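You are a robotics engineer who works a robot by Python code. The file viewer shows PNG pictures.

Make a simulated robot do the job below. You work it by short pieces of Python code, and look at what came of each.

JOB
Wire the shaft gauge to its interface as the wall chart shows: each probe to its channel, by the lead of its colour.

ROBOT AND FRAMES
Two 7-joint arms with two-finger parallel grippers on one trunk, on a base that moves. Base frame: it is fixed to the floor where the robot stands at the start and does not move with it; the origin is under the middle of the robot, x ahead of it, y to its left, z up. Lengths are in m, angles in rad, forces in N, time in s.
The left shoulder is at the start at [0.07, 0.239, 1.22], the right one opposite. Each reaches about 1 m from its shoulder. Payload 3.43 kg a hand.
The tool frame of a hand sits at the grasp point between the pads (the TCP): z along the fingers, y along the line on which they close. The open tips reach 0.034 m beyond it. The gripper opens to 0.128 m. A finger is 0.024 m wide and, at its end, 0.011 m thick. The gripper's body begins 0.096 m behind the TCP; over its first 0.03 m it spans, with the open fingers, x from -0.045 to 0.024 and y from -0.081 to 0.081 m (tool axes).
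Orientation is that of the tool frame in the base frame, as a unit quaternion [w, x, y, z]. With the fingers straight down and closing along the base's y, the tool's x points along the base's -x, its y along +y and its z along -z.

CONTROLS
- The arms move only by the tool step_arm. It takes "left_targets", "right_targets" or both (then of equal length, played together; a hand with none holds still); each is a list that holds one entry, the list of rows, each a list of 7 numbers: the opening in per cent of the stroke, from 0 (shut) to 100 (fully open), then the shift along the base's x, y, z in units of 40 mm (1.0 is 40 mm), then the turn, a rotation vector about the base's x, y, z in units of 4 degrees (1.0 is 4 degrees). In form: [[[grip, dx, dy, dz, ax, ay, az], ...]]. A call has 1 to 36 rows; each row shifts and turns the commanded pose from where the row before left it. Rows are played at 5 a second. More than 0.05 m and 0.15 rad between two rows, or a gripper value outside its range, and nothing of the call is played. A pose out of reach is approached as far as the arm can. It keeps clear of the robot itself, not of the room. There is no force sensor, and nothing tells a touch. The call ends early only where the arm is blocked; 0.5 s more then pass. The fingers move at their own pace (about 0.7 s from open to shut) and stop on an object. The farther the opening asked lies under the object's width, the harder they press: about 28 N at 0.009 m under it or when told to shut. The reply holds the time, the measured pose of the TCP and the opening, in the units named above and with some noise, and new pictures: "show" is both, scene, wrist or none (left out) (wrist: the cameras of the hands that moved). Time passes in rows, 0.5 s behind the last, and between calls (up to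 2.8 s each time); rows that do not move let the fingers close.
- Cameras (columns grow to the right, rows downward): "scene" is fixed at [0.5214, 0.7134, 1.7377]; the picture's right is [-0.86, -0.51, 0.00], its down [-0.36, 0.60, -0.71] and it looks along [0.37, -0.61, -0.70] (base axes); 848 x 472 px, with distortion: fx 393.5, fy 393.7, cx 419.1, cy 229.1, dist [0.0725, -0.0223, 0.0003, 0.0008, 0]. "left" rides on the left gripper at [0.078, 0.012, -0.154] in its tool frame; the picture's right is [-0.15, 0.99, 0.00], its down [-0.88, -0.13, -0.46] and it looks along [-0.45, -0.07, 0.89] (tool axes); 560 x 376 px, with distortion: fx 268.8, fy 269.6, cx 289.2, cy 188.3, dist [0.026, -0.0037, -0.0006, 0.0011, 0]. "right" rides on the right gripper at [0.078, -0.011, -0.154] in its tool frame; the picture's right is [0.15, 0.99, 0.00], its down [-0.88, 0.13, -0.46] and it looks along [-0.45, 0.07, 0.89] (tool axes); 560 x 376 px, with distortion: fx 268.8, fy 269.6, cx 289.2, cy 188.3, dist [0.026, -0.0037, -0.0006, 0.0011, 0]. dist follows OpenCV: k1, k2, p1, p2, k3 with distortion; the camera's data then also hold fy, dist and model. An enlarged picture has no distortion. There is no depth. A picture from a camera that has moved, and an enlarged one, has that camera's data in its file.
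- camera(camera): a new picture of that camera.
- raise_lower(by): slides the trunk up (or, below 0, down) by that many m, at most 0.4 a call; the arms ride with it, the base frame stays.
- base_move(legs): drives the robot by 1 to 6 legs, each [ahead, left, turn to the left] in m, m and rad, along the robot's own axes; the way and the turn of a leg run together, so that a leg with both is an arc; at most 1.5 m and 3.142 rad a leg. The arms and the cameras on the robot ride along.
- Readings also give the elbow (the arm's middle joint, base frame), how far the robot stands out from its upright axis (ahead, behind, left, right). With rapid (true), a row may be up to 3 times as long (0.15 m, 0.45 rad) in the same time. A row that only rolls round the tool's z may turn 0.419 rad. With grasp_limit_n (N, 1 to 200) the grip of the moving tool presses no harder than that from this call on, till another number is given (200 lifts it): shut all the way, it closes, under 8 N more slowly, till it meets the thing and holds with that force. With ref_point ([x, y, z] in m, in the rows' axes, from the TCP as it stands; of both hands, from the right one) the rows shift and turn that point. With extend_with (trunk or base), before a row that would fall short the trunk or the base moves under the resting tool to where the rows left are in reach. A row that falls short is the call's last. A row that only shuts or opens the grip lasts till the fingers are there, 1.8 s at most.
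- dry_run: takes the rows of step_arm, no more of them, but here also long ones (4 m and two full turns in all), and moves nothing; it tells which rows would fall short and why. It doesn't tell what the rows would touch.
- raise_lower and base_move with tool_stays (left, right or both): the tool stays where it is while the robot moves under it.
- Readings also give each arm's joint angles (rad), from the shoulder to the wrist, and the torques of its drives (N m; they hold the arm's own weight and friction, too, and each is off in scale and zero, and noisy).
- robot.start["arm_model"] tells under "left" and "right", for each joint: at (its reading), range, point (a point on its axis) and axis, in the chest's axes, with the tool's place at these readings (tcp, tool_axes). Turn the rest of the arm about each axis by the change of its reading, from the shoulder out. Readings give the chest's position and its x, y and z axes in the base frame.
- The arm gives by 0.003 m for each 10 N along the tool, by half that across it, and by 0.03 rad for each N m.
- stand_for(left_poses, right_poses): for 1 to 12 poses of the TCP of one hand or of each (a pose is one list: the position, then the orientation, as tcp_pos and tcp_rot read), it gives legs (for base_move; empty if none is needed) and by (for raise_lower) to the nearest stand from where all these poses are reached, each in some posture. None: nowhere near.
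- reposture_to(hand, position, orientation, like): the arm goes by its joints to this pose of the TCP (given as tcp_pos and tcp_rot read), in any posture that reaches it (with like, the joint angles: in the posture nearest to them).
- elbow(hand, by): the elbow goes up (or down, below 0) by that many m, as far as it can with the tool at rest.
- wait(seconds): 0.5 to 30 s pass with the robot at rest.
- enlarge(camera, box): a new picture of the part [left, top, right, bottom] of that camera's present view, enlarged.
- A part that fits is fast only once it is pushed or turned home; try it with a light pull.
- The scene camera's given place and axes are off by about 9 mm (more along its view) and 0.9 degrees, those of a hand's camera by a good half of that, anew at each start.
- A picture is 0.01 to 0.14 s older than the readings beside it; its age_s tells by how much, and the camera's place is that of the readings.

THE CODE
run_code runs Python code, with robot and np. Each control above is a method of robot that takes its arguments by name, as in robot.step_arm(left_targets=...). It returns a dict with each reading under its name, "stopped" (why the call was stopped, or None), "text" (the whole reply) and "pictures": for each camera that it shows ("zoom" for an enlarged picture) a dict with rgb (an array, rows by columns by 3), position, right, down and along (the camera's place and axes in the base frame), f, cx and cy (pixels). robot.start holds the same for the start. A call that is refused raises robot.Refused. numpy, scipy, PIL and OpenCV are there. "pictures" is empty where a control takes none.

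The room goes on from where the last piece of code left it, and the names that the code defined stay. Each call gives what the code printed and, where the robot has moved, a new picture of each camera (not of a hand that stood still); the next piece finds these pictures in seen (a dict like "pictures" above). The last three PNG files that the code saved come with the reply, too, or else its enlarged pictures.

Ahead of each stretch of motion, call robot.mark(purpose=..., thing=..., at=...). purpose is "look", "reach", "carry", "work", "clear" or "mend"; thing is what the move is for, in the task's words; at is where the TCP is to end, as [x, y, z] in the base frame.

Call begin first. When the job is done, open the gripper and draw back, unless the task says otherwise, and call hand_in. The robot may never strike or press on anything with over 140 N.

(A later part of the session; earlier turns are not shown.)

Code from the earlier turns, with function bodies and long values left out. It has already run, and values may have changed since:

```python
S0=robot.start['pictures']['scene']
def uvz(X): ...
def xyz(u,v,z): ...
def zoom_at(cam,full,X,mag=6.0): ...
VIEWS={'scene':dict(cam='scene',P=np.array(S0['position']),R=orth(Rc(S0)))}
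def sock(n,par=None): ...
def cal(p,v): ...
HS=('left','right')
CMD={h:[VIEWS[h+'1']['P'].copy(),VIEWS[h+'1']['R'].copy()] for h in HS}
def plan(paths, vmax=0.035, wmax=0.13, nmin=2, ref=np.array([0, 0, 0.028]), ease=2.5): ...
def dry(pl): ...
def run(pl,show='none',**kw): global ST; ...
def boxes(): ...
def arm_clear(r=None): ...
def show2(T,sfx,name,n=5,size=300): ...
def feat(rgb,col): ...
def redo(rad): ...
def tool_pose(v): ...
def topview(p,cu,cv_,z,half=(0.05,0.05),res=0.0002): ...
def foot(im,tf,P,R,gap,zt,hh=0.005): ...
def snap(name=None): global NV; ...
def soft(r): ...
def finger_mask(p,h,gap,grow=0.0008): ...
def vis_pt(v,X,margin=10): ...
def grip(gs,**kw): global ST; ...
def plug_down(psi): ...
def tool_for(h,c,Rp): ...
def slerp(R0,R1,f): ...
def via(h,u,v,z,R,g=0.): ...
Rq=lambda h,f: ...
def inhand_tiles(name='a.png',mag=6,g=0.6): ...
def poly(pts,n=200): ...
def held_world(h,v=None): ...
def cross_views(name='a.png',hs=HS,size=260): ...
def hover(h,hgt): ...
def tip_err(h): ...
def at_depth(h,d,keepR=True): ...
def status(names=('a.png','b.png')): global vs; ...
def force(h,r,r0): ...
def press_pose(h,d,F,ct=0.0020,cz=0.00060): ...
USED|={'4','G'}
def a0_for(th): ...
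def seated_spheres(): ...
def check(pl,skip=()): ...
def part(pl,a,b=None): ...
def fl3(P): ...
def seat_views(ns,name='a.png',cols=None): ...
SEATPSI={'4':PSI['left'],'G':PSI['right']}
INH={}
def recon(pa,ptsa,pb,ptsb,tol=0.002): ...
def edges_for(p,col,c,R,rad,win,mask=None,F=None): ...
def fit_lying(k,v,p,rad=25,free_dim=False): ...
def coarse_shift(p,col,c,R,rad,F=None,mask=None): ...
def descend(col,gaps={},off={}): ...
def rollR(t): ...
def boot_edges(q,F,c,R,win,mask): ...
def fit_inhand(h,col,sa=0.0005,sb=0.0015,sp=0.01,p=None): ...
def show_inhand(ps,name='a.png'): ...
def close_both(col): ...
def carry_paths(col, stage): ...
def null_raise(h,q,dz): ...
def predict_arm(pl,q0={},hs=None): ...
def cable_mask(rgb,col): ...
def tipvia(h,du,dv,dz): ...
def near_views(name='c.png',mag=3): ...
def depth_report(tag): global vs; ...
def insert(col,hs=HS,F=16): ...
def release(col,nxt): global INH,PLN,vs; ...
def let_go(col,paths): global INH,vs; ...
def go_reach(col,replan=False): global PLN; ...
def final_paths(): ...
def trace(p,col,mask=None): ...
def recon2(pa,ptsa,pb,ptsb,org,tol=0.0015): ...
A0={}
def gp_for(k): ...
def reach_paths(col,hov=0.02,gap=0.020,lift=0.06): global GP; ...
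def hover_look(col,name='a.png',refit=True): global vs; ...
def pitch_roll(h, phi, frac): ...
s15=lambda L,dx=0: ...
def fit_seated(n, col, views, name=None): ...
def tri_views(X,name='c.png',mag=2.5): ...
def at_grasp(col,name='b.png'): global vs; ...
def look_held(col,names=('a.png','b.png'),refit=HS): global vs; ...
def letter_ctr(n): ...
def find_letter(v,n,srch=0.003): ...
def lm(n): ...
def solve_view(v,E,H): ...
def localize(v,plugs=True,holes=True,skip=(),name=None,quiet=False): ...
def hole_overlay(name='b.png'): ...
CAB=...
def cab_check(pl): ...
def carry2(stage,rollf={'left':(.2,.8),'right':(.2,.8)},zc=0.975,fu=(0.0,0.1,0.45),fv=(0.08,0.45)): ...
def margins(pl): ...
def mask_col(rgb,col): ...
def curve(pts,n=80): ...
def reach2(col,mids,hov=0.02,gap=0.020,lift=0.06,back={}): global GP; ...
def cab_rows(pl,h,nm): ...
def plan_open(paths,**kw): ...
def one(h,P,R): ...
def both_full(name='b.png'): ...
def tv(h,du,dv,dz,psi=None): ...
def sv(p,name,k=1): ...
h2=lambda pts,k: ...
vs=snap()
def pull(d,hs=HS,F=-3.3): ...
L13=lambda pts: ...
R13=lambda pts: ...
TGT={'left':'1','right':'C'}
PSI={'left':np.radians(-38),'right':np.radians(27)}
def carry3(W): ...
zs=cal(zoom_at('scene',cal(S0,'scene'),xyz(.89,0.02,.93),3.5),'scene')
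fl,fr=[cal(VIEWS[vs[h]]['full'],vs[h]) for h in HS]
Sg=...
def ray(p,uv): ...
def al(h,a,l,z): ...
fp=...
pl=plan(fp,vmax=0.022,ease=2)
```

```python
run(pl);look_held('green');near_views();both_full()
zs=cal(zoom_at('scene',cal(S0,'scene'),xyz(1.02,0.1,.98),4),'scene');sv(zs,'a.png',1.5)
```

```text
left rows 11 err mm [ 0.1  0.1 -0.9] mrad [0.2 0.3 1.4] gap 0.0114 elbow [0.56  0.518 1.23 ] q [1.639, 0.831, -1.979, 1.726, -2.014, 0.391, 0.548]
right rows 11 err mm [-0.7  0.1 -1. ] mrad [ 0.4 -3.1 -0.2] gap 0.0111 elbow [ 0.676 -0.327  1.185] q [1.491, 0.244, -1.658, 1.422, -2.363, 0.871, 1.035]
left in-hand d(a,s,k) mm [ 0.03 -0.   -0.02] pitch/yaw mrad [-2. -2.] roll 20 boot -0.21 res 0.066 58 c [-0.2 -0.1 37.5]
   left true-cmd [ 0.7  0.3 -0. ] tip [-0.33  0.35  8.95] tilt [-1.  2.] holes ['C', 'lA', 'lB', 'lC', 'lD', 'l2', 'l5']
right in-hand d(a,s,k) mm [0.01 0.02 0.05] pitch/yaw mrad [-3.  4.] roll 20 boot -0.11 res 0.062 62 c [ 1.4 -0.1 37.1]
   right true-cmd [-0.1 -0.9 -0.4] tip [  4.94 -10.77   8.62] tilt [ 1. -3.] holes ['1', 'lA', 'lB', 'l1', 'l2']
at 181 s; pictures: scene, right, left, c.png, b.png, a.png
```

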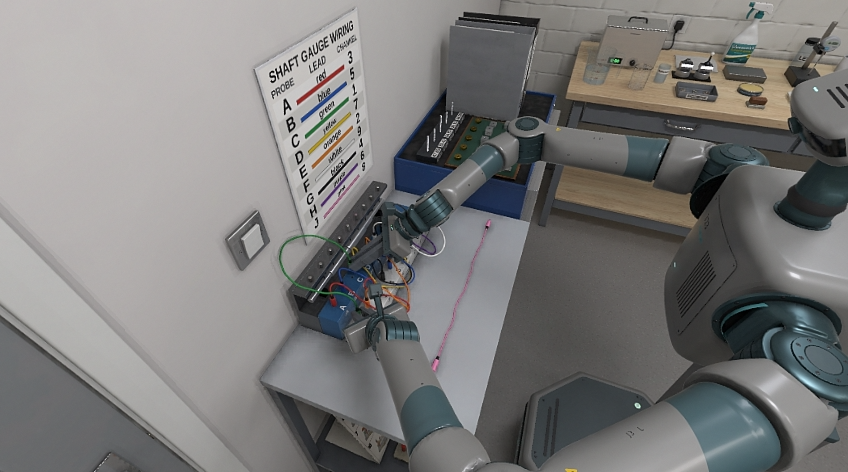

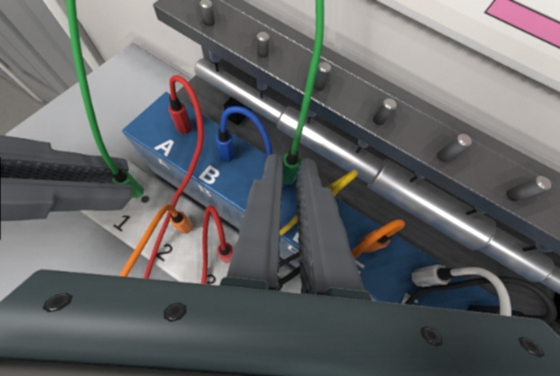

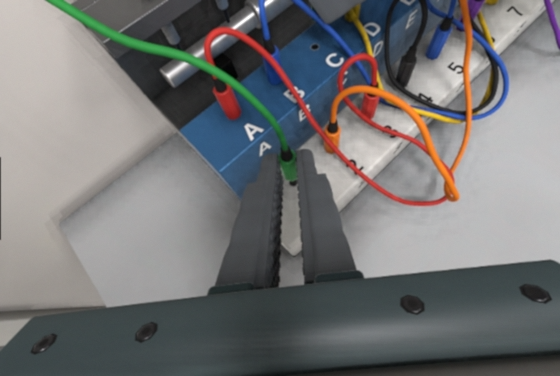

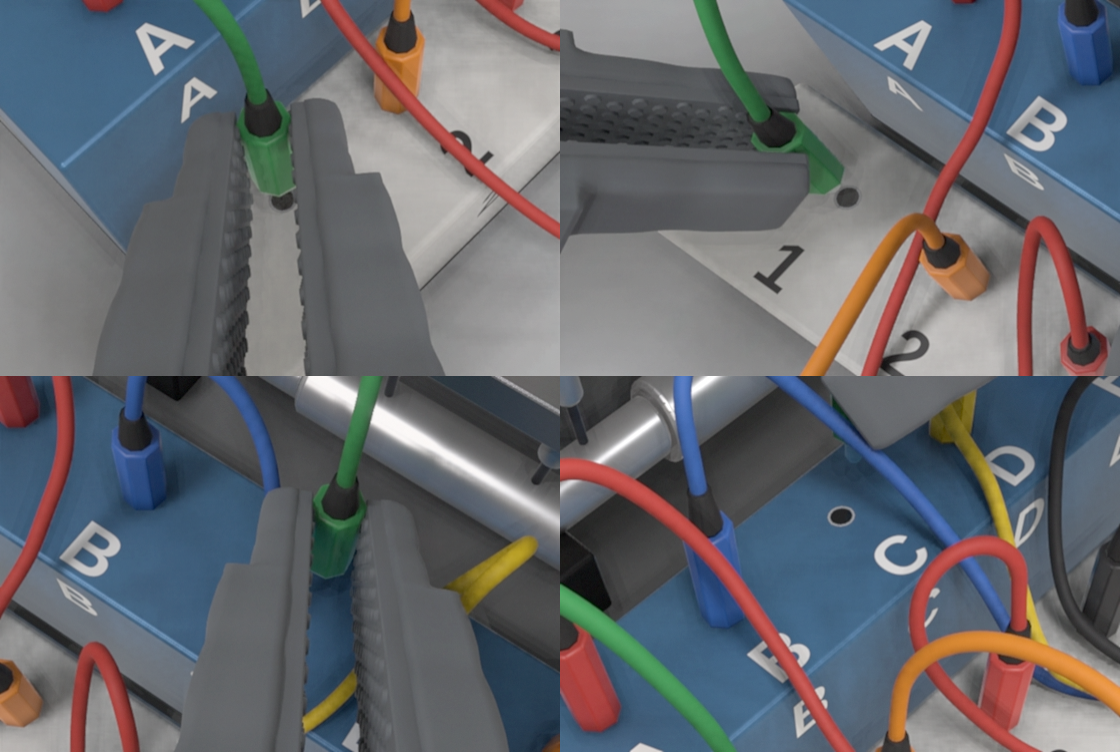

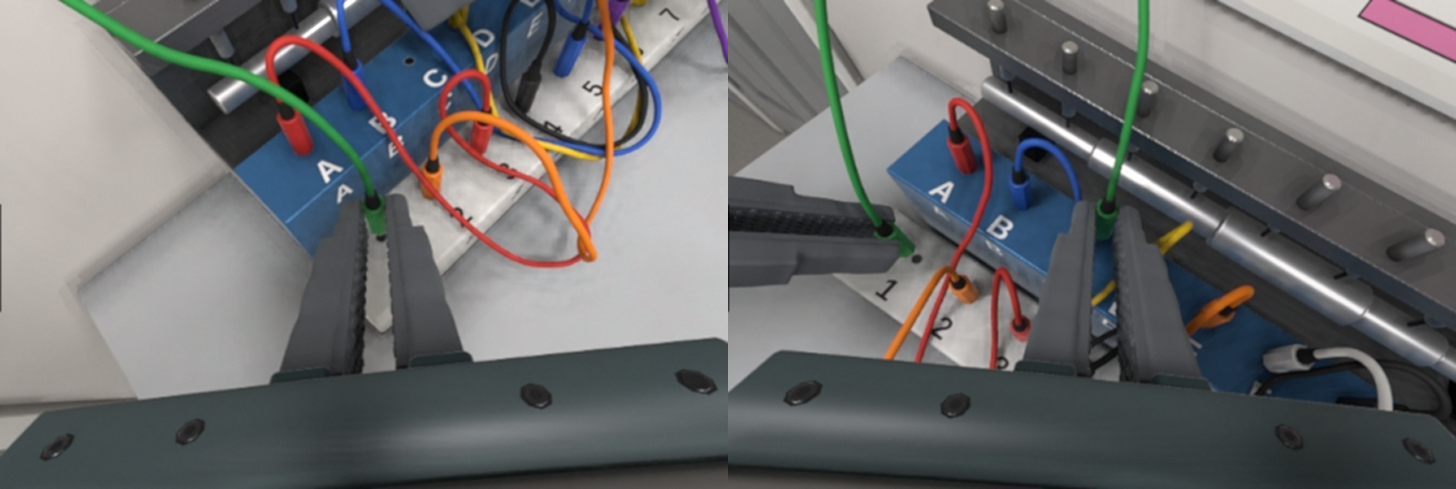

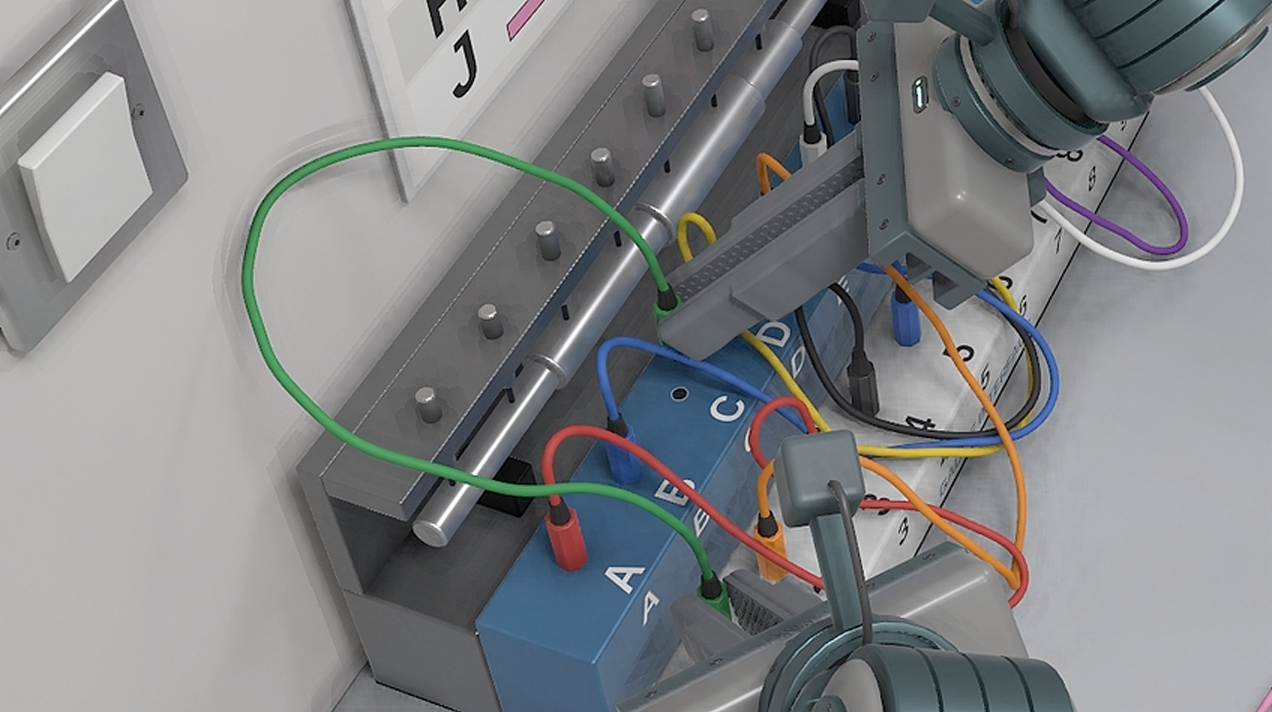

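```python
for h in HS: CMD[h]=list(tool_pose(vs[h]))
pl=plan({'left':[tv('left',0,0,.007),tv('left',0,0,.004)],'right':[al('right',0,-3,6.5),al('right',0,0.3,4)]},vmax=0.005,ease=1.5);check(pl)
R_hover=run(pl);look_held('green');near_views();hole_overlay()
```

```text
{'l blue': (np.float64(19.1), 'row', 5, 'pt', 3), 'hands': (84, 'row', 5)}
 seated plugs {'rD': (6, 0, 29)}
left rows 5 err mm [ 0.6  0.3 -2.3] mrad [-5.9 -2.7 -6.7] gap 0.0114 elbow [0.556 0.516 1.226] q [1.63, 0.831, -1.983, 1.714, -1.997, 0.367, 0.524]
right rows 5 err mm [-0.8  0.8 -2.2] mrad [1.2 0.7 0.7] gap 0.0111 elbow [ 0.677 -0.321  1.178] q [1.477, 0.227, -1.653, 1.419, -2.379, 0.88, 1.052]
left in-hand d(a,s,k) mm [ 0.05 -0.   -0.01] pitch/yaw mrad [ 0. -0.] roll 19 boot -0.18 res 0.083 58 c [-0.2 -0.1 37.5]
   left true-cmd [ 0.3  0.7 -0.5] tip [0.2  0.15 3.57] tilt [ 0. -7.] holes ['lA', 'lB', 'lC', 'lD', 'l2', 'l5']
right in-hand d(a,s,k) mm [ 0.   -0.01  0.01] pitch/yaw mrad [-3. -0.] roll 20 boot -0.1 res 0.061 61 c [ 1.4 -0.2 37.1]
   right true-cmd [ 0.1  0.3 -0.6] tip [-0.14  0.61  3.39] tilt [-4.  2.] holes ['lA', 'lB', 'l1', 'l2']
at 183 s; pictures: scene, right, left, a.png, c.png, b.png
```

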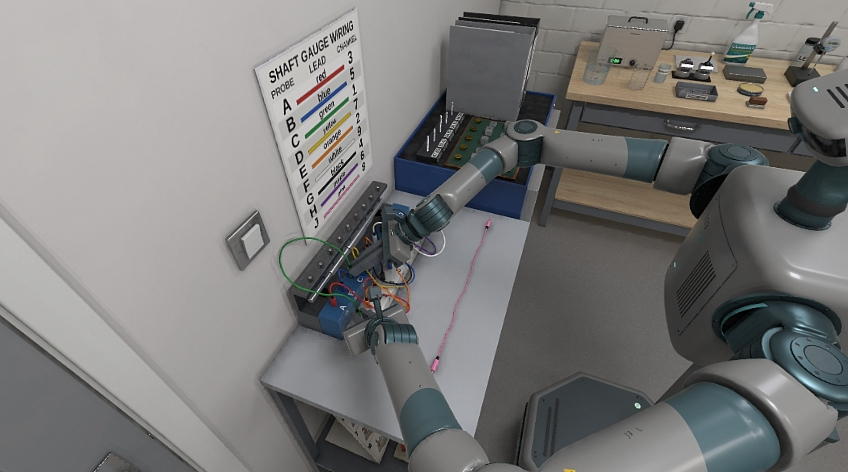

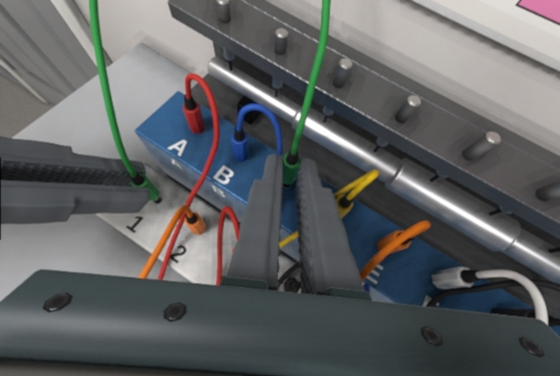

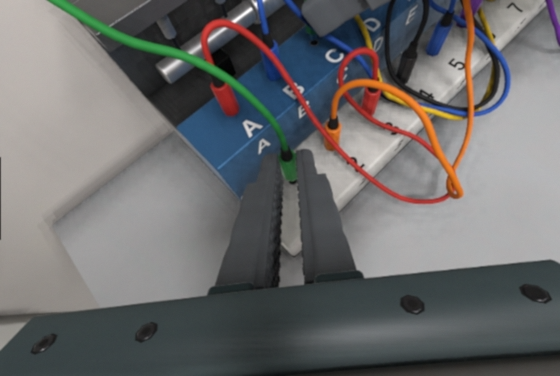

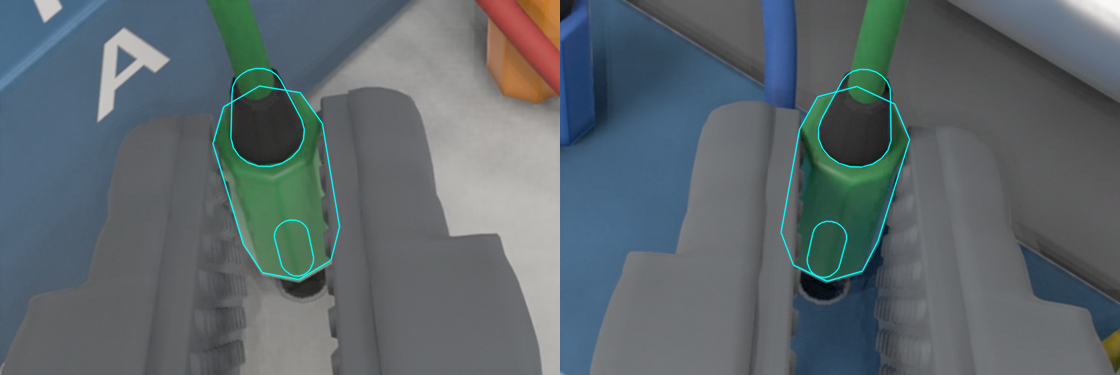

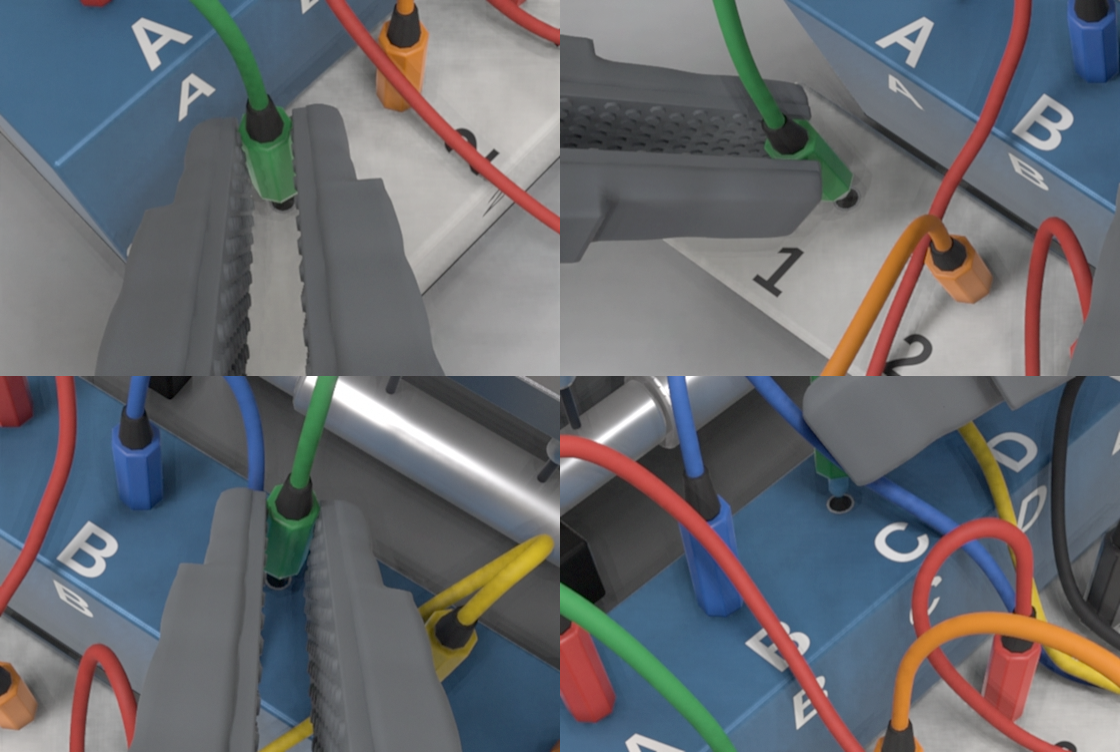

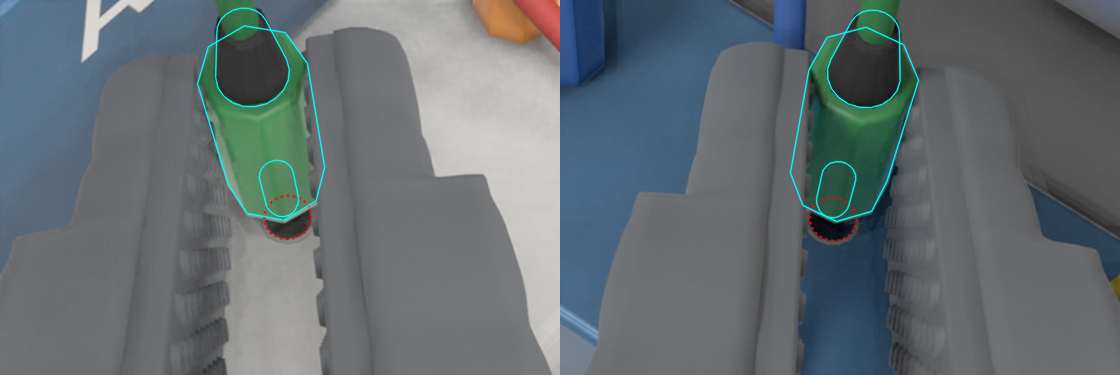

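```python
d=insert('green',F=18)
SEATPSI.update({TGT[h]:PSI[h] for h in HS})
for n,c_ in (('1','green'),('2','orange'),('C','green'),('B','blue')): x=fit_seated(n,c_,[vs['left'],vs['right'],'scene'])
seat_views(list(TGT.values()));near_views()
```

```text
left rows 7 err mm [-0.8  0.4  9.7] mrad [ -5.2 -22.5  -0. ] gap 0.0114 elbow [0.564 0.51  1.215] q [1.602, 0.812, -1.974, 1.691, -2.021, 0.384, 0.534]
right rows 7 err mm [-1.5  0.1  9.2] mrad [ 14.5 -23.6  -1.7] gap 0.0111 elbow [ 0.677 -0.318  1.172] q [1.468, 0.215, -1.676, 1.389, -2.379, 0.853, 1.051]
pressed left give [-1.   0.5  9.9] tip [  0.02   0.09 -10.27] tilt [-7. 13.] nH 5 Fz 13.7
pressed right give [-1.6 -0.6 10.3] tip [-0.36 -0.02 -9.66] tilt [-6. -5.] nH 3 Fz 16.0
1 green gap under body -0.46 +- 0.12 mm off [ 0.24 -0.03] tilt deg [0.7 0.2] res 0.09 [('left73', 31), ('right73', 76), ('scene', 14)]
2 orange gap under body -0.42 +- 0.11 mm off [ 0.15 -0.13] tilt deg [-0.  0.] res 0.12 [('left73', 93), ('right73', 92), ('scene', 27)]
C green gap under body -0.36 +- 0.11 mm off [0.08 0.02] tilt deg [-0.3 -0.1] res 0.11 [('left73', 26), ('right73', 30), ('scene', 14)]
B blue gap under body -0.14 +- 0.08 mm off [0.   0.01] tilt deg [-0.2  0.4] res 0.1 [('left73', 117), ('right73', 107), ('scene', 24)]
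at 184 s; pictures: scene, right, left, a.png, c.png
```

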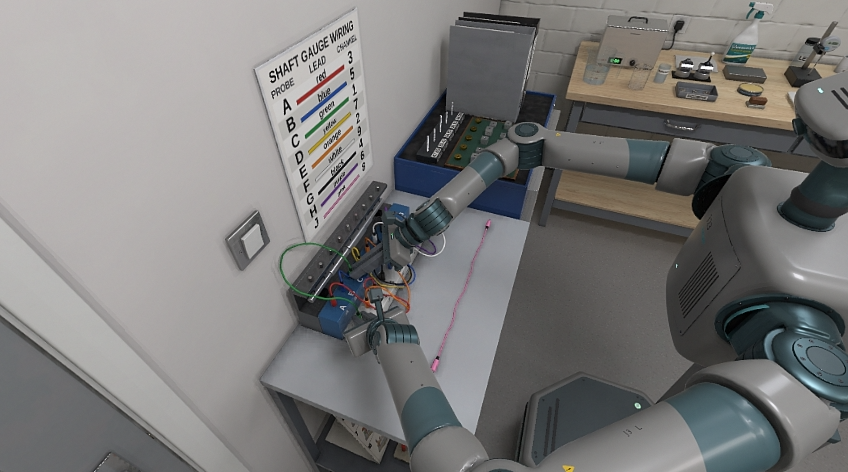

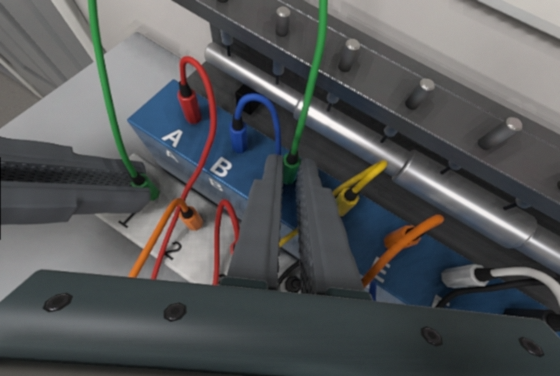

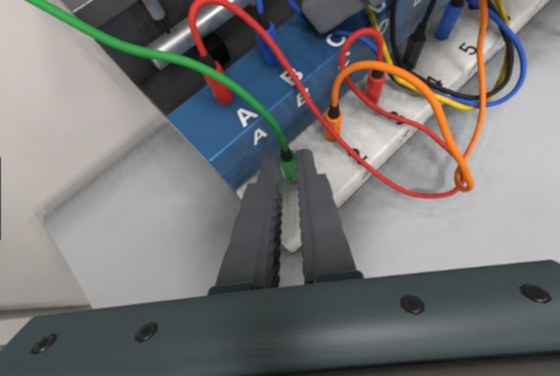

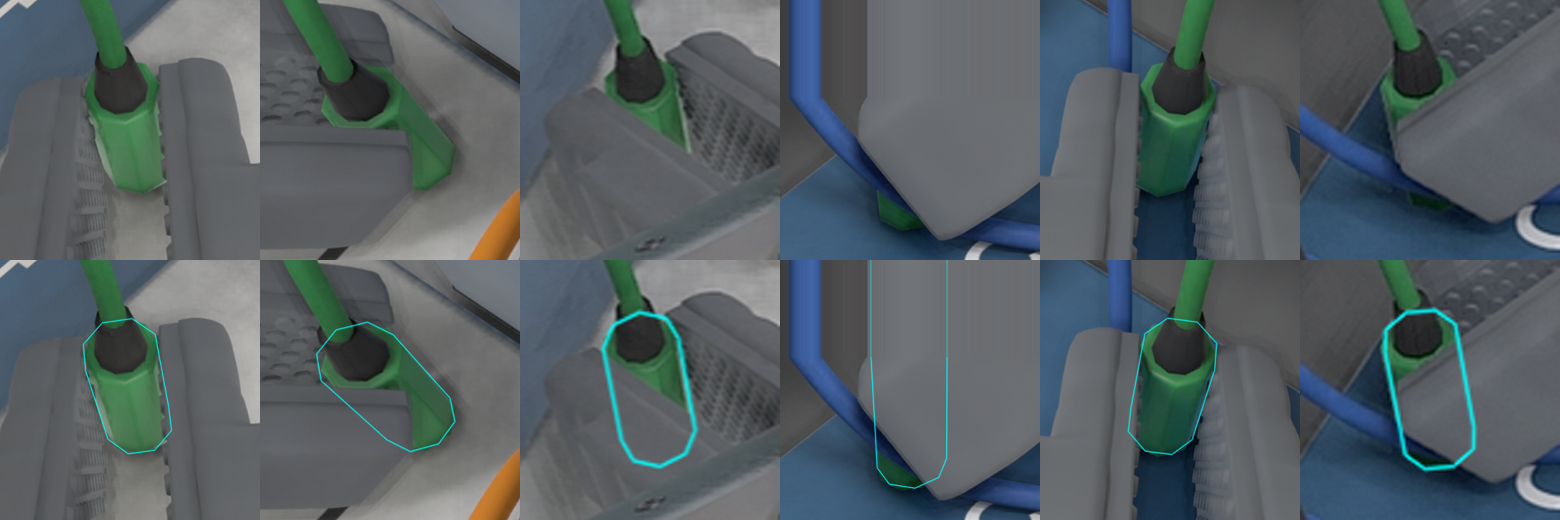

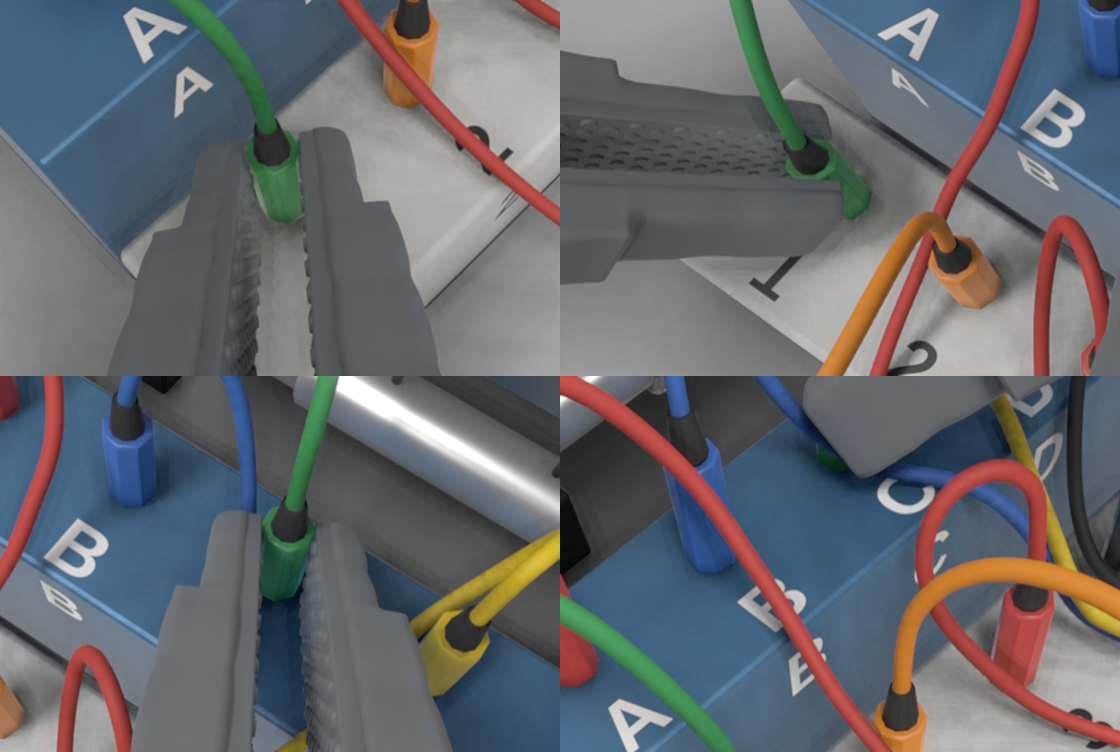

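```python
pull(d)
for n,c_ in (('1','green'),('2','orange'),('C','green'),('B','blue')): x=fit_seated(n,c_,[vs['left'],vs['right'],'scene'])
USED.update(TGT.values())
zs=cal(zoom_at('scene',cal(S0,'scene'),xyz(.92,-0.14,.93),6),'scene');sv(zs,'a.png',1.5);both_full()
```

```text
left rows 4 err mm [ 0.6 -0.3 -2. ] mrad [ 9.3  5.2 -1.3] gap 0.0114 elbow [0.558 0.515 1.212] q [1.588, 0.829, -1.948, 1.714, -2.061, 0.391, 0.56]
right rows 4 err mm [-0.1  0.9 -2.9] mrad [-4.8  8.1  2.5] gap 0.0111 elbow [ 0.68  -0.323  1.17 ] q [1.468, 0.227, -1.669, 1.417, -2.396, 0.862, 1.066]
pulled  left give [ 0.2 -0.4 -1.7] tip [  0.03   0.05 -10.19] tilt [1. 5.] nH 5 Fz -2.1
pulled  right give [ 0.  0. -2.] tip [-0.41  0.03 -9.9 ] tilt [-3.  2.] nH 3 Fz -2.1
1 green gap under body -0.32 +- 0.12 mm off [0.13 0.01] tilt deg [ 0.3 -0.1] res 0.09 [('left74', 29), ('right74', 78), ('scene', 13)]
2 orange gap under body -0.41 +- 0.10 mm off [ 0.16 -0.13] tilt deg [0.1 0. ] res 0.12 [('left74', 94), ('right74', 94), ('scene', 27)]
C green gap under body -0.37 +- 0.11 mm off [ 0.02 -0.02] tilt deg [ 0.  -0.7] res 0.11 [('left74', 29), ('right74', 29), ('scene', 17)]
B blue gap under body -0.12 +- 0.08 mm off [-0.01  0.  ] tilt deg [-0.2  0.4] res 0.11 [('left74', 117), ('right74', 108), ('scene', 25)]
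at 185 s; pictures: scene, a.png, b.png
```

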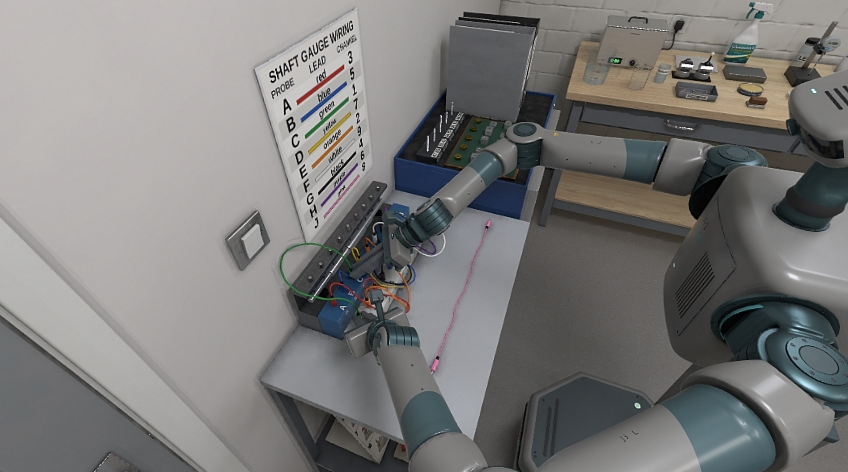

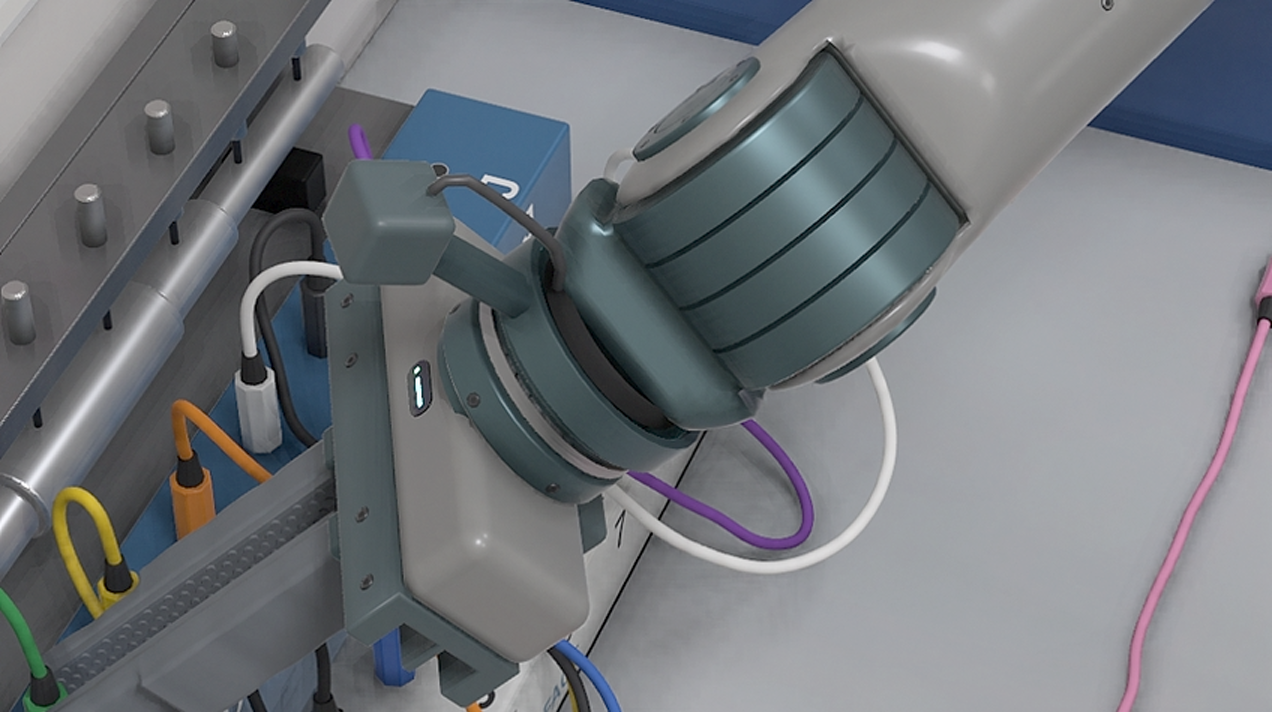

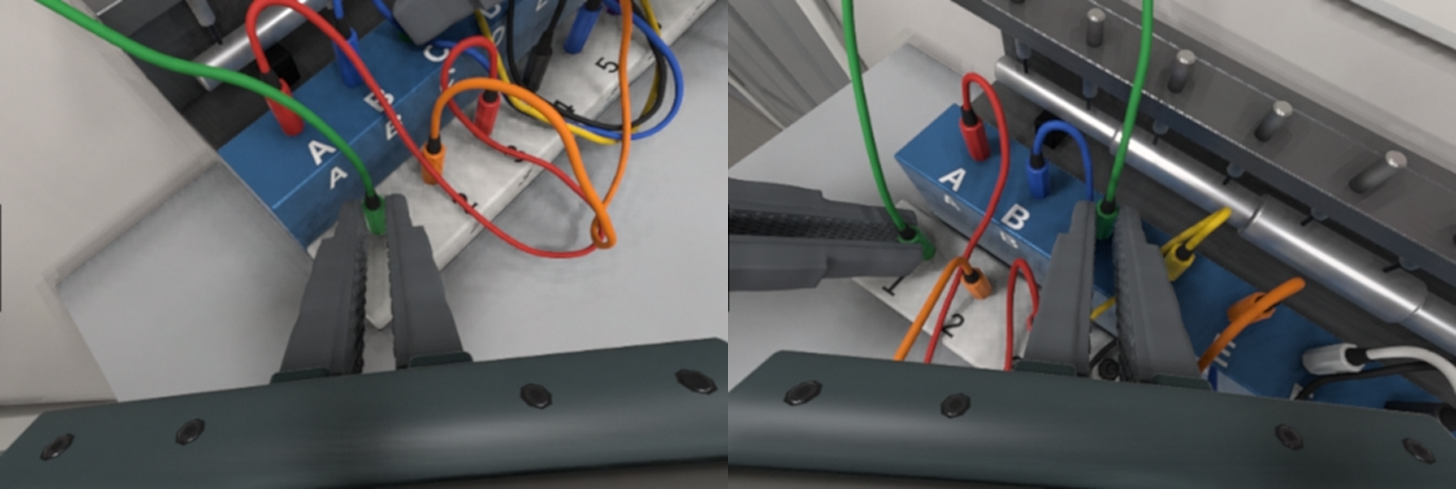

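```python
s8=uvz(sock('8'))
CAB['purpleH']=curve(s8+np.array([(65,0,75),(60,8,95),(40,18,85),(22,24,65),(5,22,45),(-8,11,31),(-20,-1,21),(-37,-12,4),(-60,-15,-18)])/1000)
CAB['purple6']=curve(s8+np.array([(0,92,40),(-3,80,60),(-17,55,51),(-31,49,30),(-55,35,0),(-72,10,-22)])/1000)
SAVE=(dict(INH),dict(TGT),dict(PSI))
TGT={'left':'8','right':'J'}
def fake_inh(h,th,a0=-0.011,k=0.0045):
    th=np.radians(th);a=np.array([-np.sin(th),0,np.cos(th)]);s=np.array([0,np.sign(SAVE[0][h][1][1,1]),0.]);f=np.array([np.cos(th),0,np.sin(th)])
    return (np.array([.012,0,.034])-a*a0-f*k,np.array([a,s,np.cross(a,s)]).T)
for thl,thr in((50,50),(45,53)):
    INH['left']=fake_inh('left',thl);INH['right']=fake_inh('right',thr)
    for pl_,pr_ in((-15,35),(-25,30),(-35,25),(-35,35)):
        PSI={'left':np.radians(pl_),'right':np.radians(pr_)};o=one('left',*hover('left',-.010)[:2]);o.update(one('right',*hover('right',-.010)[:2]));print('--',thl,thr,pl_,pr_);check(o);cab_check(o)
INH,TGT,PSI=[dict(x) for x in SAVE]
```

```text
-- 50 50 -15 35
{'l white': (np.float64(7.2), 'row', 0, 'pt', 0), 'r blue': (np.float64(7.2), 'row', 0, 'pt', 0), 'hands': (27, 'row', 0)}
 seated plugs {'l7': (21, 0, 7)}
 cables {'l white': (2, 'row', 0, 'pt', 41, [0.86, -0.16, 0.97]), 'l purpleH': (-2, 'row', 0, 'pt', 28, [0.93, -0.16, 0.91]), 'l purple6': (19, 'row', 0, 'pt', 9, [0.92, -0.11, 0.92]), 'r white': (25, 'row', 0, 'pt', 13, [0.94, -0.19, 0.97])}
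-- 50 50 -25 30
{'l white': (np.float64(7.2), 'row', 0, 'pt', 0), 'r blue': (np.float64(7.2), 'row', 0, 'pt', 0), 'hands': (35, 'row', 0)}
 seated plugs {'l7': (18, 0, 5), 'r9': (25, 0, 9)}
 cables {'l white': (9, 'row', 0, 'pt', 41, [0.86, -0.15, 0.97]), 'l purpleH': (-4, 'row', 0, 'pt', 29, [0.93, -0.16, 0.91]), 'l purple6': (15, 'row', 0, 'pt', 9, [0.92, -0.11, 0.93]), 'r white': (20, 'row', 0, 'pt', 13, [0.94, -0.19, 0.97])}
-- 50 50 -35 25
{'l white': (np.float64(7.2), 'row', 0, 'pt', 0), 'r blue': (np.float64(7.2), 'row', 0, 'pt', 0), 'hands': (41, 'row', 0)}
 seated plugs {'l7': (15, 0, 9), 'rH': (24, 0, 3)}
 cables {'l white': (7, 'row', 0, 'pt', 50, [0.89, -0.05, 0.98]), 'l purpleH': (0, 'row', 0, 'pt', 29, [0.93, -0.16, 0.91]), 'l purple6': (10, 'row', 0, 'pt', 13, [0.93, -0.1, 0.94]), 'r white': (16, 'row', 0, 'pt', 13, [0.94, -0.19, 0.97])}
-- 50 50 -35 35
{'l white': (np.float64(7.2), 'row', 0, 'pt', 0), 'r blue': (np.float64(7.2), 'row', 0, 'pt', 0), 'hands': (59, 'row', 0)}
 seated plugs {'l7': (15, 0, 9)}
 cables {'l white': (7, 'row', 0, 'pt', 50, [0.89, -0.05, 0.98]), 'l purpleH': (0, 'row', 0, 'pt', 29, [0.93, -0.16, 0.91]), 'l purple6': (10, 'row', 0, 'pt', 13, [0.93, -0.1, 0.94]), 'r white': (25, 'row', 0, 'pt', 13, [0.94, -0.19, 0.97])}
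-- 45 53 -15 35
{'l white': (np.float64(8.7), 'row', 0, 'pt', 0), 'r blue': (np.float64(6.4), 'row', 0, 'pt', 0), 'hands': (13, 'row', 0)}
 seated plugs {'l7': (21, 0, 7), 'r9': (25, 0, 9)}
 cables {'l white': (-2, 'row', 0, 'pt', 41, [0.87, -0.16, 0.97]), 'l purpleH': (-3, 'row', 0, 'pt', 28, [0.93, -0.16, 0.92]), 'l purple6': (20, 'row', 0, 'pt', 9, [0.92, -0.11, 0.93]), 'r white': (24, 'row', 0, 'pt', 13, [0.94, -0.19, 0.97])}
-- 45 53 -25 30
{'l white': (np.float64(8.7), 'row', 0, 'pt', 0), 'r blue': (np.float64(6.4), 'row', 0, 'pt', 0), 'hands': (21, 'row', 0)}
 seated plugs {'l7': (19, 0, 5), 'r9': (24, 0, 9)}
 cables {'l white': (9, 'row', 0, 'pt', 41, [0.86, -0.16, 0.97]), 'l purpleH': (-1, 'row', 0, 'pt', 29, [0.93, -0.16, 0.91]), 'l purple6': (16, 'row', 0, 'pt', 9, [0.92, -0.1, 0.93]), 'r white': (19, 'row', 0, 'pt', 13, [0.94, -0.19, 0.97])}
-- 45 53 -35 25
{'l white': (np.float64(8.7), 'row', 0, 'pt', 0), 'r blue': (np.float64(6.4), 'row', 0, 'pt', 0), 'hands': (28, 'row', 0)}
 seated plugs {'l7': (14, 0, 9), 'r9': (23, 0, 9)}
 cables {'l white': (12, 'row', 0, 'pt', 50, [0.9, -0.05, 0.98]), 'l purpleH': (0, 'row', 0, 'pt', 29, [0.93, -0.16, 0.91]), 'l purple6': (11, 'row', 0, 'pt', 13, [0.93, -0.1, 0.94]), 'r white': (14, 'row', 0, 'pt', 13, [0.94, -0.19, 0.97])}
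-- 45 53 -35 35
{'l white': (np.float64(8.7), 'row', 0, 'pt', 0), 'r blue': (np.float64(6.4), 'row', 0, 'pt', 0), 'hands': (49, 'row', 0)}
 seated plugs {'l7': (14, 0, 9), 'r9': (25, 0, 9)}
 cables {'l white': (12, 'row', 0, 'pt', 50, [0.9, -0.05, 0.98]), 'l purpleH': (0, 'row', 0, 'pt', 29, [0.93, -0.16, 0.91]), 'l purple6': (11, 'row', 0, 'pt', 13, [0.93, -0.1, 0.94]), 'r white': (24, 'row', 0, 'pt', 13, [0.94, -0.19, 0.97])}
at 185 s; pictures: none, as the robot has not moved
```

```python
for h in HS: A0['pink',h]=-0.0108
paths=reach2('pink',{'left':[(0.87,0.205,0.968,.2),(0.785,0.198,0.955,.7)],'right':[(0.895,0.02,1.025,.1),(0.775,-0.15,1.005,.62)]})
PLN=plan_open(paths);check(PLN,tuple(TGT.values()));print(margins(PLN),len(PLN['left']['rows']));predict_arm(PLN);t=dry(PLN)['text']
for h,nm in(('right','white'),('right','orange'),('left','orange')): cab_rows(PLN,h,nm)
if 'every row' in t:
    let_go('green',paths)
    for n,c_ in (('1','green'),('C','green'),('A','red'),('3','red'),('2','orange'),('B','blue')): x=fit_seated(n,c_,[vs['left'],vs['right'],'scene'])
    seat_views(['1','C']);both_full()
    zs=cal(zoom_at('scene',cal(S0,'scene'),xyz(.96,0.05,.95),3.5),'scene');sv(zs,'c.png',1.5)
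```

```text
{'l white': (np.float64(9.5), 'row', 0, 'pt', 1), 'l blue': (np.float64(16.4), 'row', 0, 'pt', 3), 'r blue': (np.float64(8.6), 'row', 0, 'pt', 25), 'hands': (36, 'row', 23)}
 seated plugs {'l2': (23, 0, 27), 'rD': (13, 0, 29)}
{'left': (np.float64(0.2), 'joint', 2, 'row', 24), 'right': (np.float64(0.24), 'joint', 5, 'row', 20)} 24
left pred q [ 1.86  0.13 -2.36  1.73 -1.46  1.49 -0.15] elbow [0.665 0.254 1.315] min margin 0.2 cab 0.362
right pred q [ 1.72  0.48 -2.16  1.85 -1.72  1.72 -0.19] elbow [ 0.647 -0.429  1.259] min margin 0.24 cab 0.12
every row is in reach
right white 20(60) 24(60) 38(60) 60(60) 66(37) 66(33) 59(25) 50(25) 47(25) 51(25) 58(27) 65(25) 57(25) 56(25) 53(27) 57(27) 69(27) 91(27) 113(35) 113(74) 101(74) 89(85) 77(85) 69(85) 67(85)
right orange 14(41) 18(37) 17(37) 23(33) 26(25) 38(25) 56(25) 70(25) 82(27) 96(27) 111(27) 127(27) 143(27) 161(27) 178(27) 196(27) 219(27) 229(85) 221(85) 216(85) 214(85) 210(85) 202(85) 193(85) 191(85)
left orange 30(27) 31(27) 40(27) 55(27) 65(27) 72(27) 77(27) 80(27) 84(27) 88(27) 93(27) 98(26) 100(2) 102(3) 103(3) 105(3) 107(7) 108(11) 108(11) 103(62) 97(62) 90(62) 79(62) 65(62) 60(62)
{'left': 0.0203, 'right': 0.0201} None
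left rows 4 err mm [-0.7 -0.5 -1. ] mrad [2.  1.8 2.4] gap 0.0203 elbow [0.528 0.54  1.258] q [1.738, 0.92, -2.018, 1.855, -1.925, 0.487, 0.447]
right rows 4 err mm [-0.  -0.9  0.5] mrad [0.1 1.4 1.6] gap 0.0201 elbow [ 0.669 -0.367  1.212] q [1.545, 0.335, -1.639, 1.682, -2.353, 1.019, 1.107]
1 green gap under body -0.43 +- 0.12 mm off [ 0.08 -0.09] tilt deg [ 0.  -0.1] res 0.09 [('left75', 87), ('right75', 76), ('scene', 25)]
C green gap under body -0.16 +- 0.10 mm off [-0.04  0.04] tilt deg [ 0.1 -0.6] res 0.09 [('left75', 69), ('right75', 69), ('scene', 26)]
A red gap under body 0.04 +- 0.08 mm off [-0.03  0.15] tilt deg [0.3 1. ] res 0.07 [('left75', 88), ('right75', 91), ('scene', 29)]
3 red gap under body -1.35 +- 0.37 mm off [-0.19 -0.09] tilt deg [1.9 2.3] res 0.11 [('left75', 63), ('scene', 24)]
2 orange gap under body -0.26 +- 0.11 mm off [ 0.09 -0.09] tilt deg [-0.   0.1] res 0.12 [('left75', 77), ('right75', 71), ('scene', 27)]
B blue gap under body -0.11 +- 0.09 mm off [0.05 0.06] tilt deg [0.1 0.5] res 0.12 [('left75', 90), ('right75', 85), ('scene', 23)]
at 188 s; pictures: scene, right, left, a.png, b.png, c.png
```

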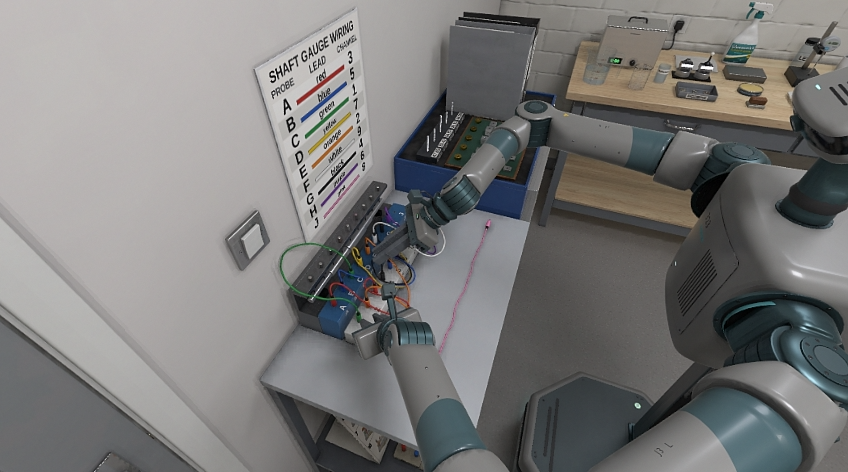

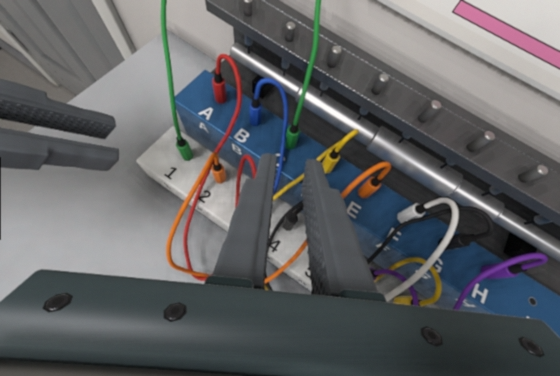

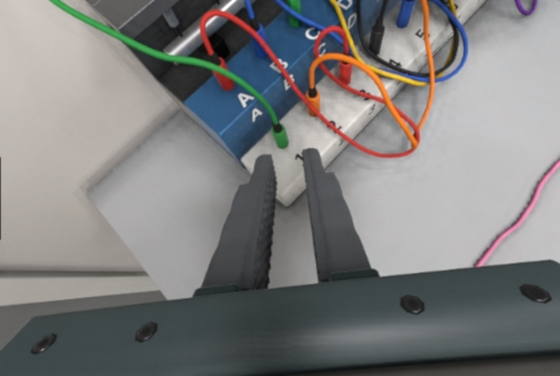

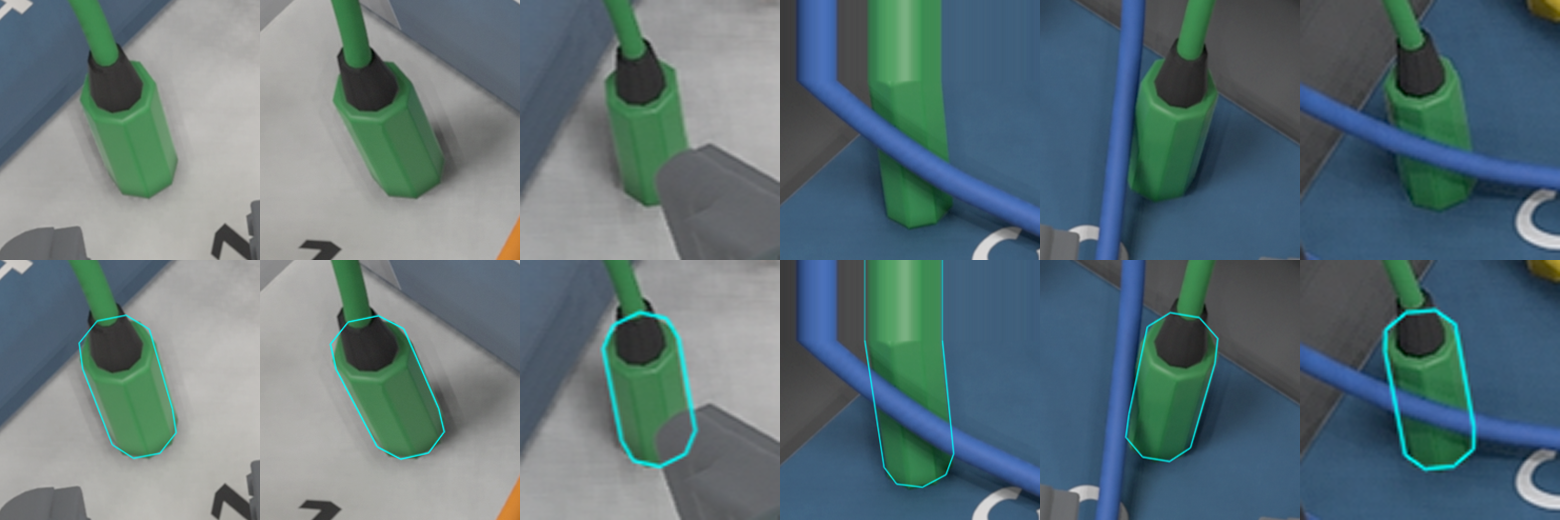

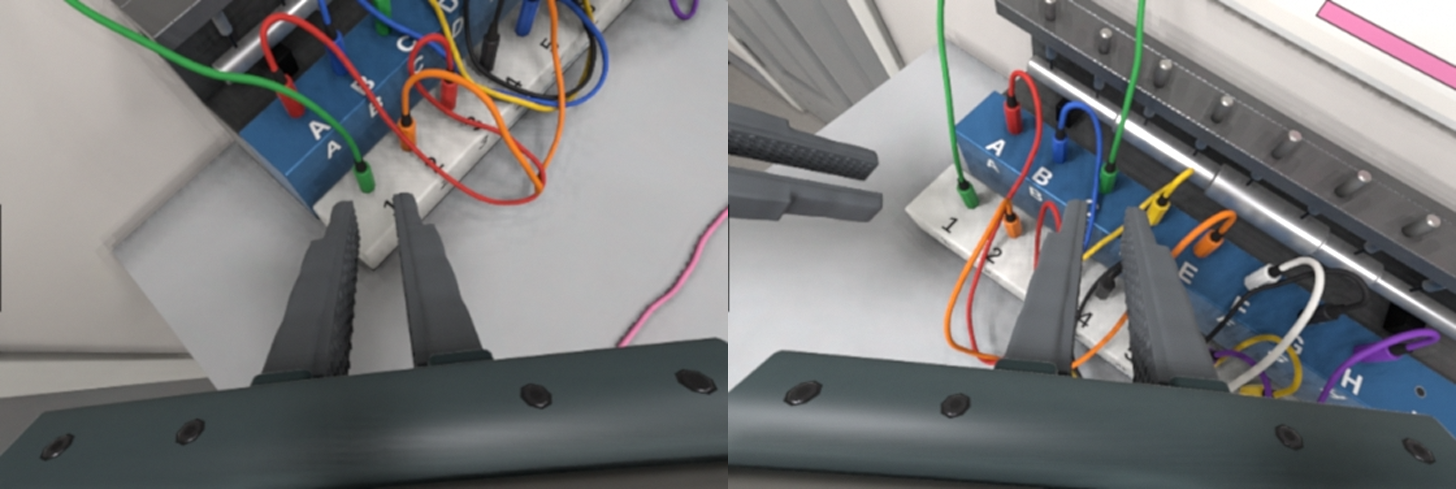

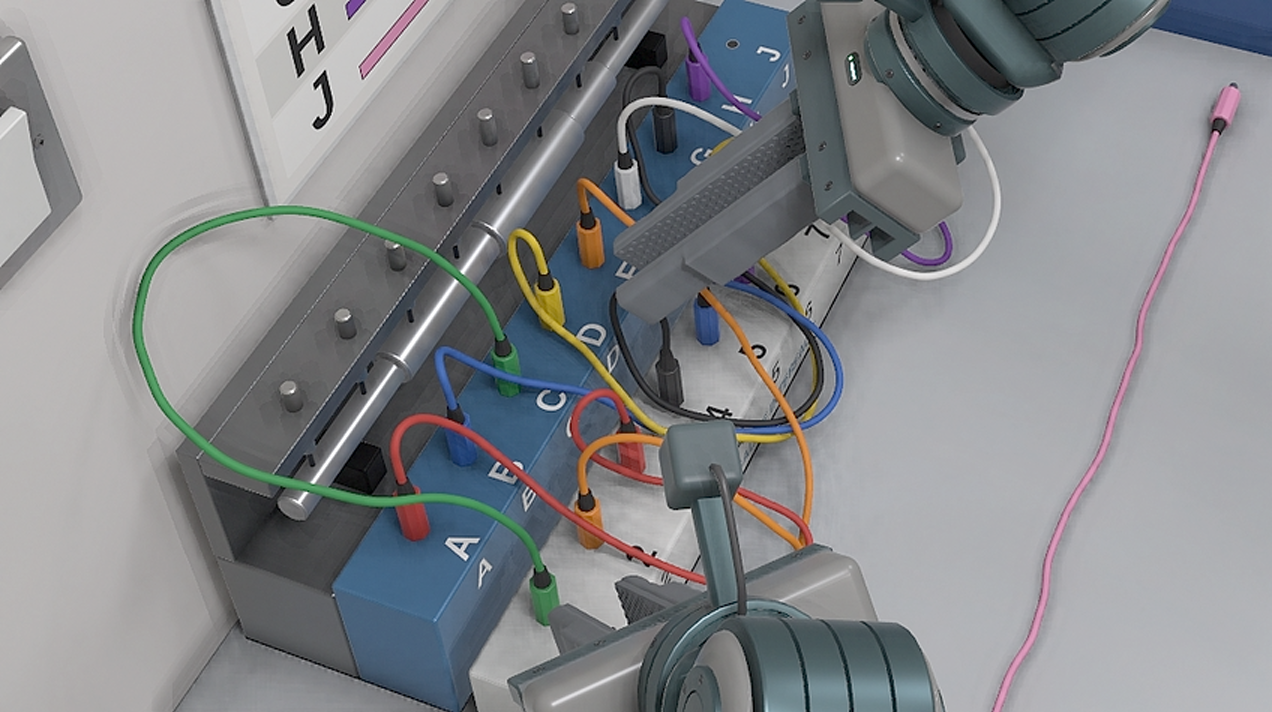

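```python
go_reach('pink');hover_look('pink')
zs=cal(zoom_at('scene',cal(S0,'scene'),xyz(.92,-0.12,.93),6),'scene');sv(zs,'c.png',1.5)
```

```text
left rows 20 err mm [-2.6  1.2 -0.1] mrad [ 4.3 -2.3 -1.8] gap 0.0203 elbow [0.669 0.277 1.294] q [1.794, 0.188, -2.265, 1.758, -1.541, 1.593, -0.113]
right rows 20 err mm [-0.7 -0.2 -0.4] mrad [-1.3  3.9 -3.7] gap 0.0201 elbow [ 0.645 -0.432  1.263] q [1.719, 0.48, -2.154, 1.864, -1.721, 1.728, -0.176]
left forearm to cabinet 0.361; right forearm to cabinet 0.143; 
left76 [0. 0. 0. 0. 0. 0.] sd [1.04 1.04 1.04 1.56 1.56 1.56] {}
  true-cmd [-1.9  1.8  0.7] [ 5.1 -3.4 -2.5]
('pink', 'left') moved mm [-1.81  1.51] deg 1.3 rms 0.29 n 101 ddim [0.   0.01]
right76 [0. 0. 0. 0. 0. 0.] sd [1.04 1.04 1.04 1.56 1.56 1.56] {}
  true-cmd [-0.6 -1.   0.7] [-1.1  4.5 -3.5]
('pink', 'right') moved mm [-0.83  0.06] deg -1.1 rms 0.29 n 100 ddim [0.   0.01]
at 193 s; pictures: scene, right, left, a.png, c.png
```

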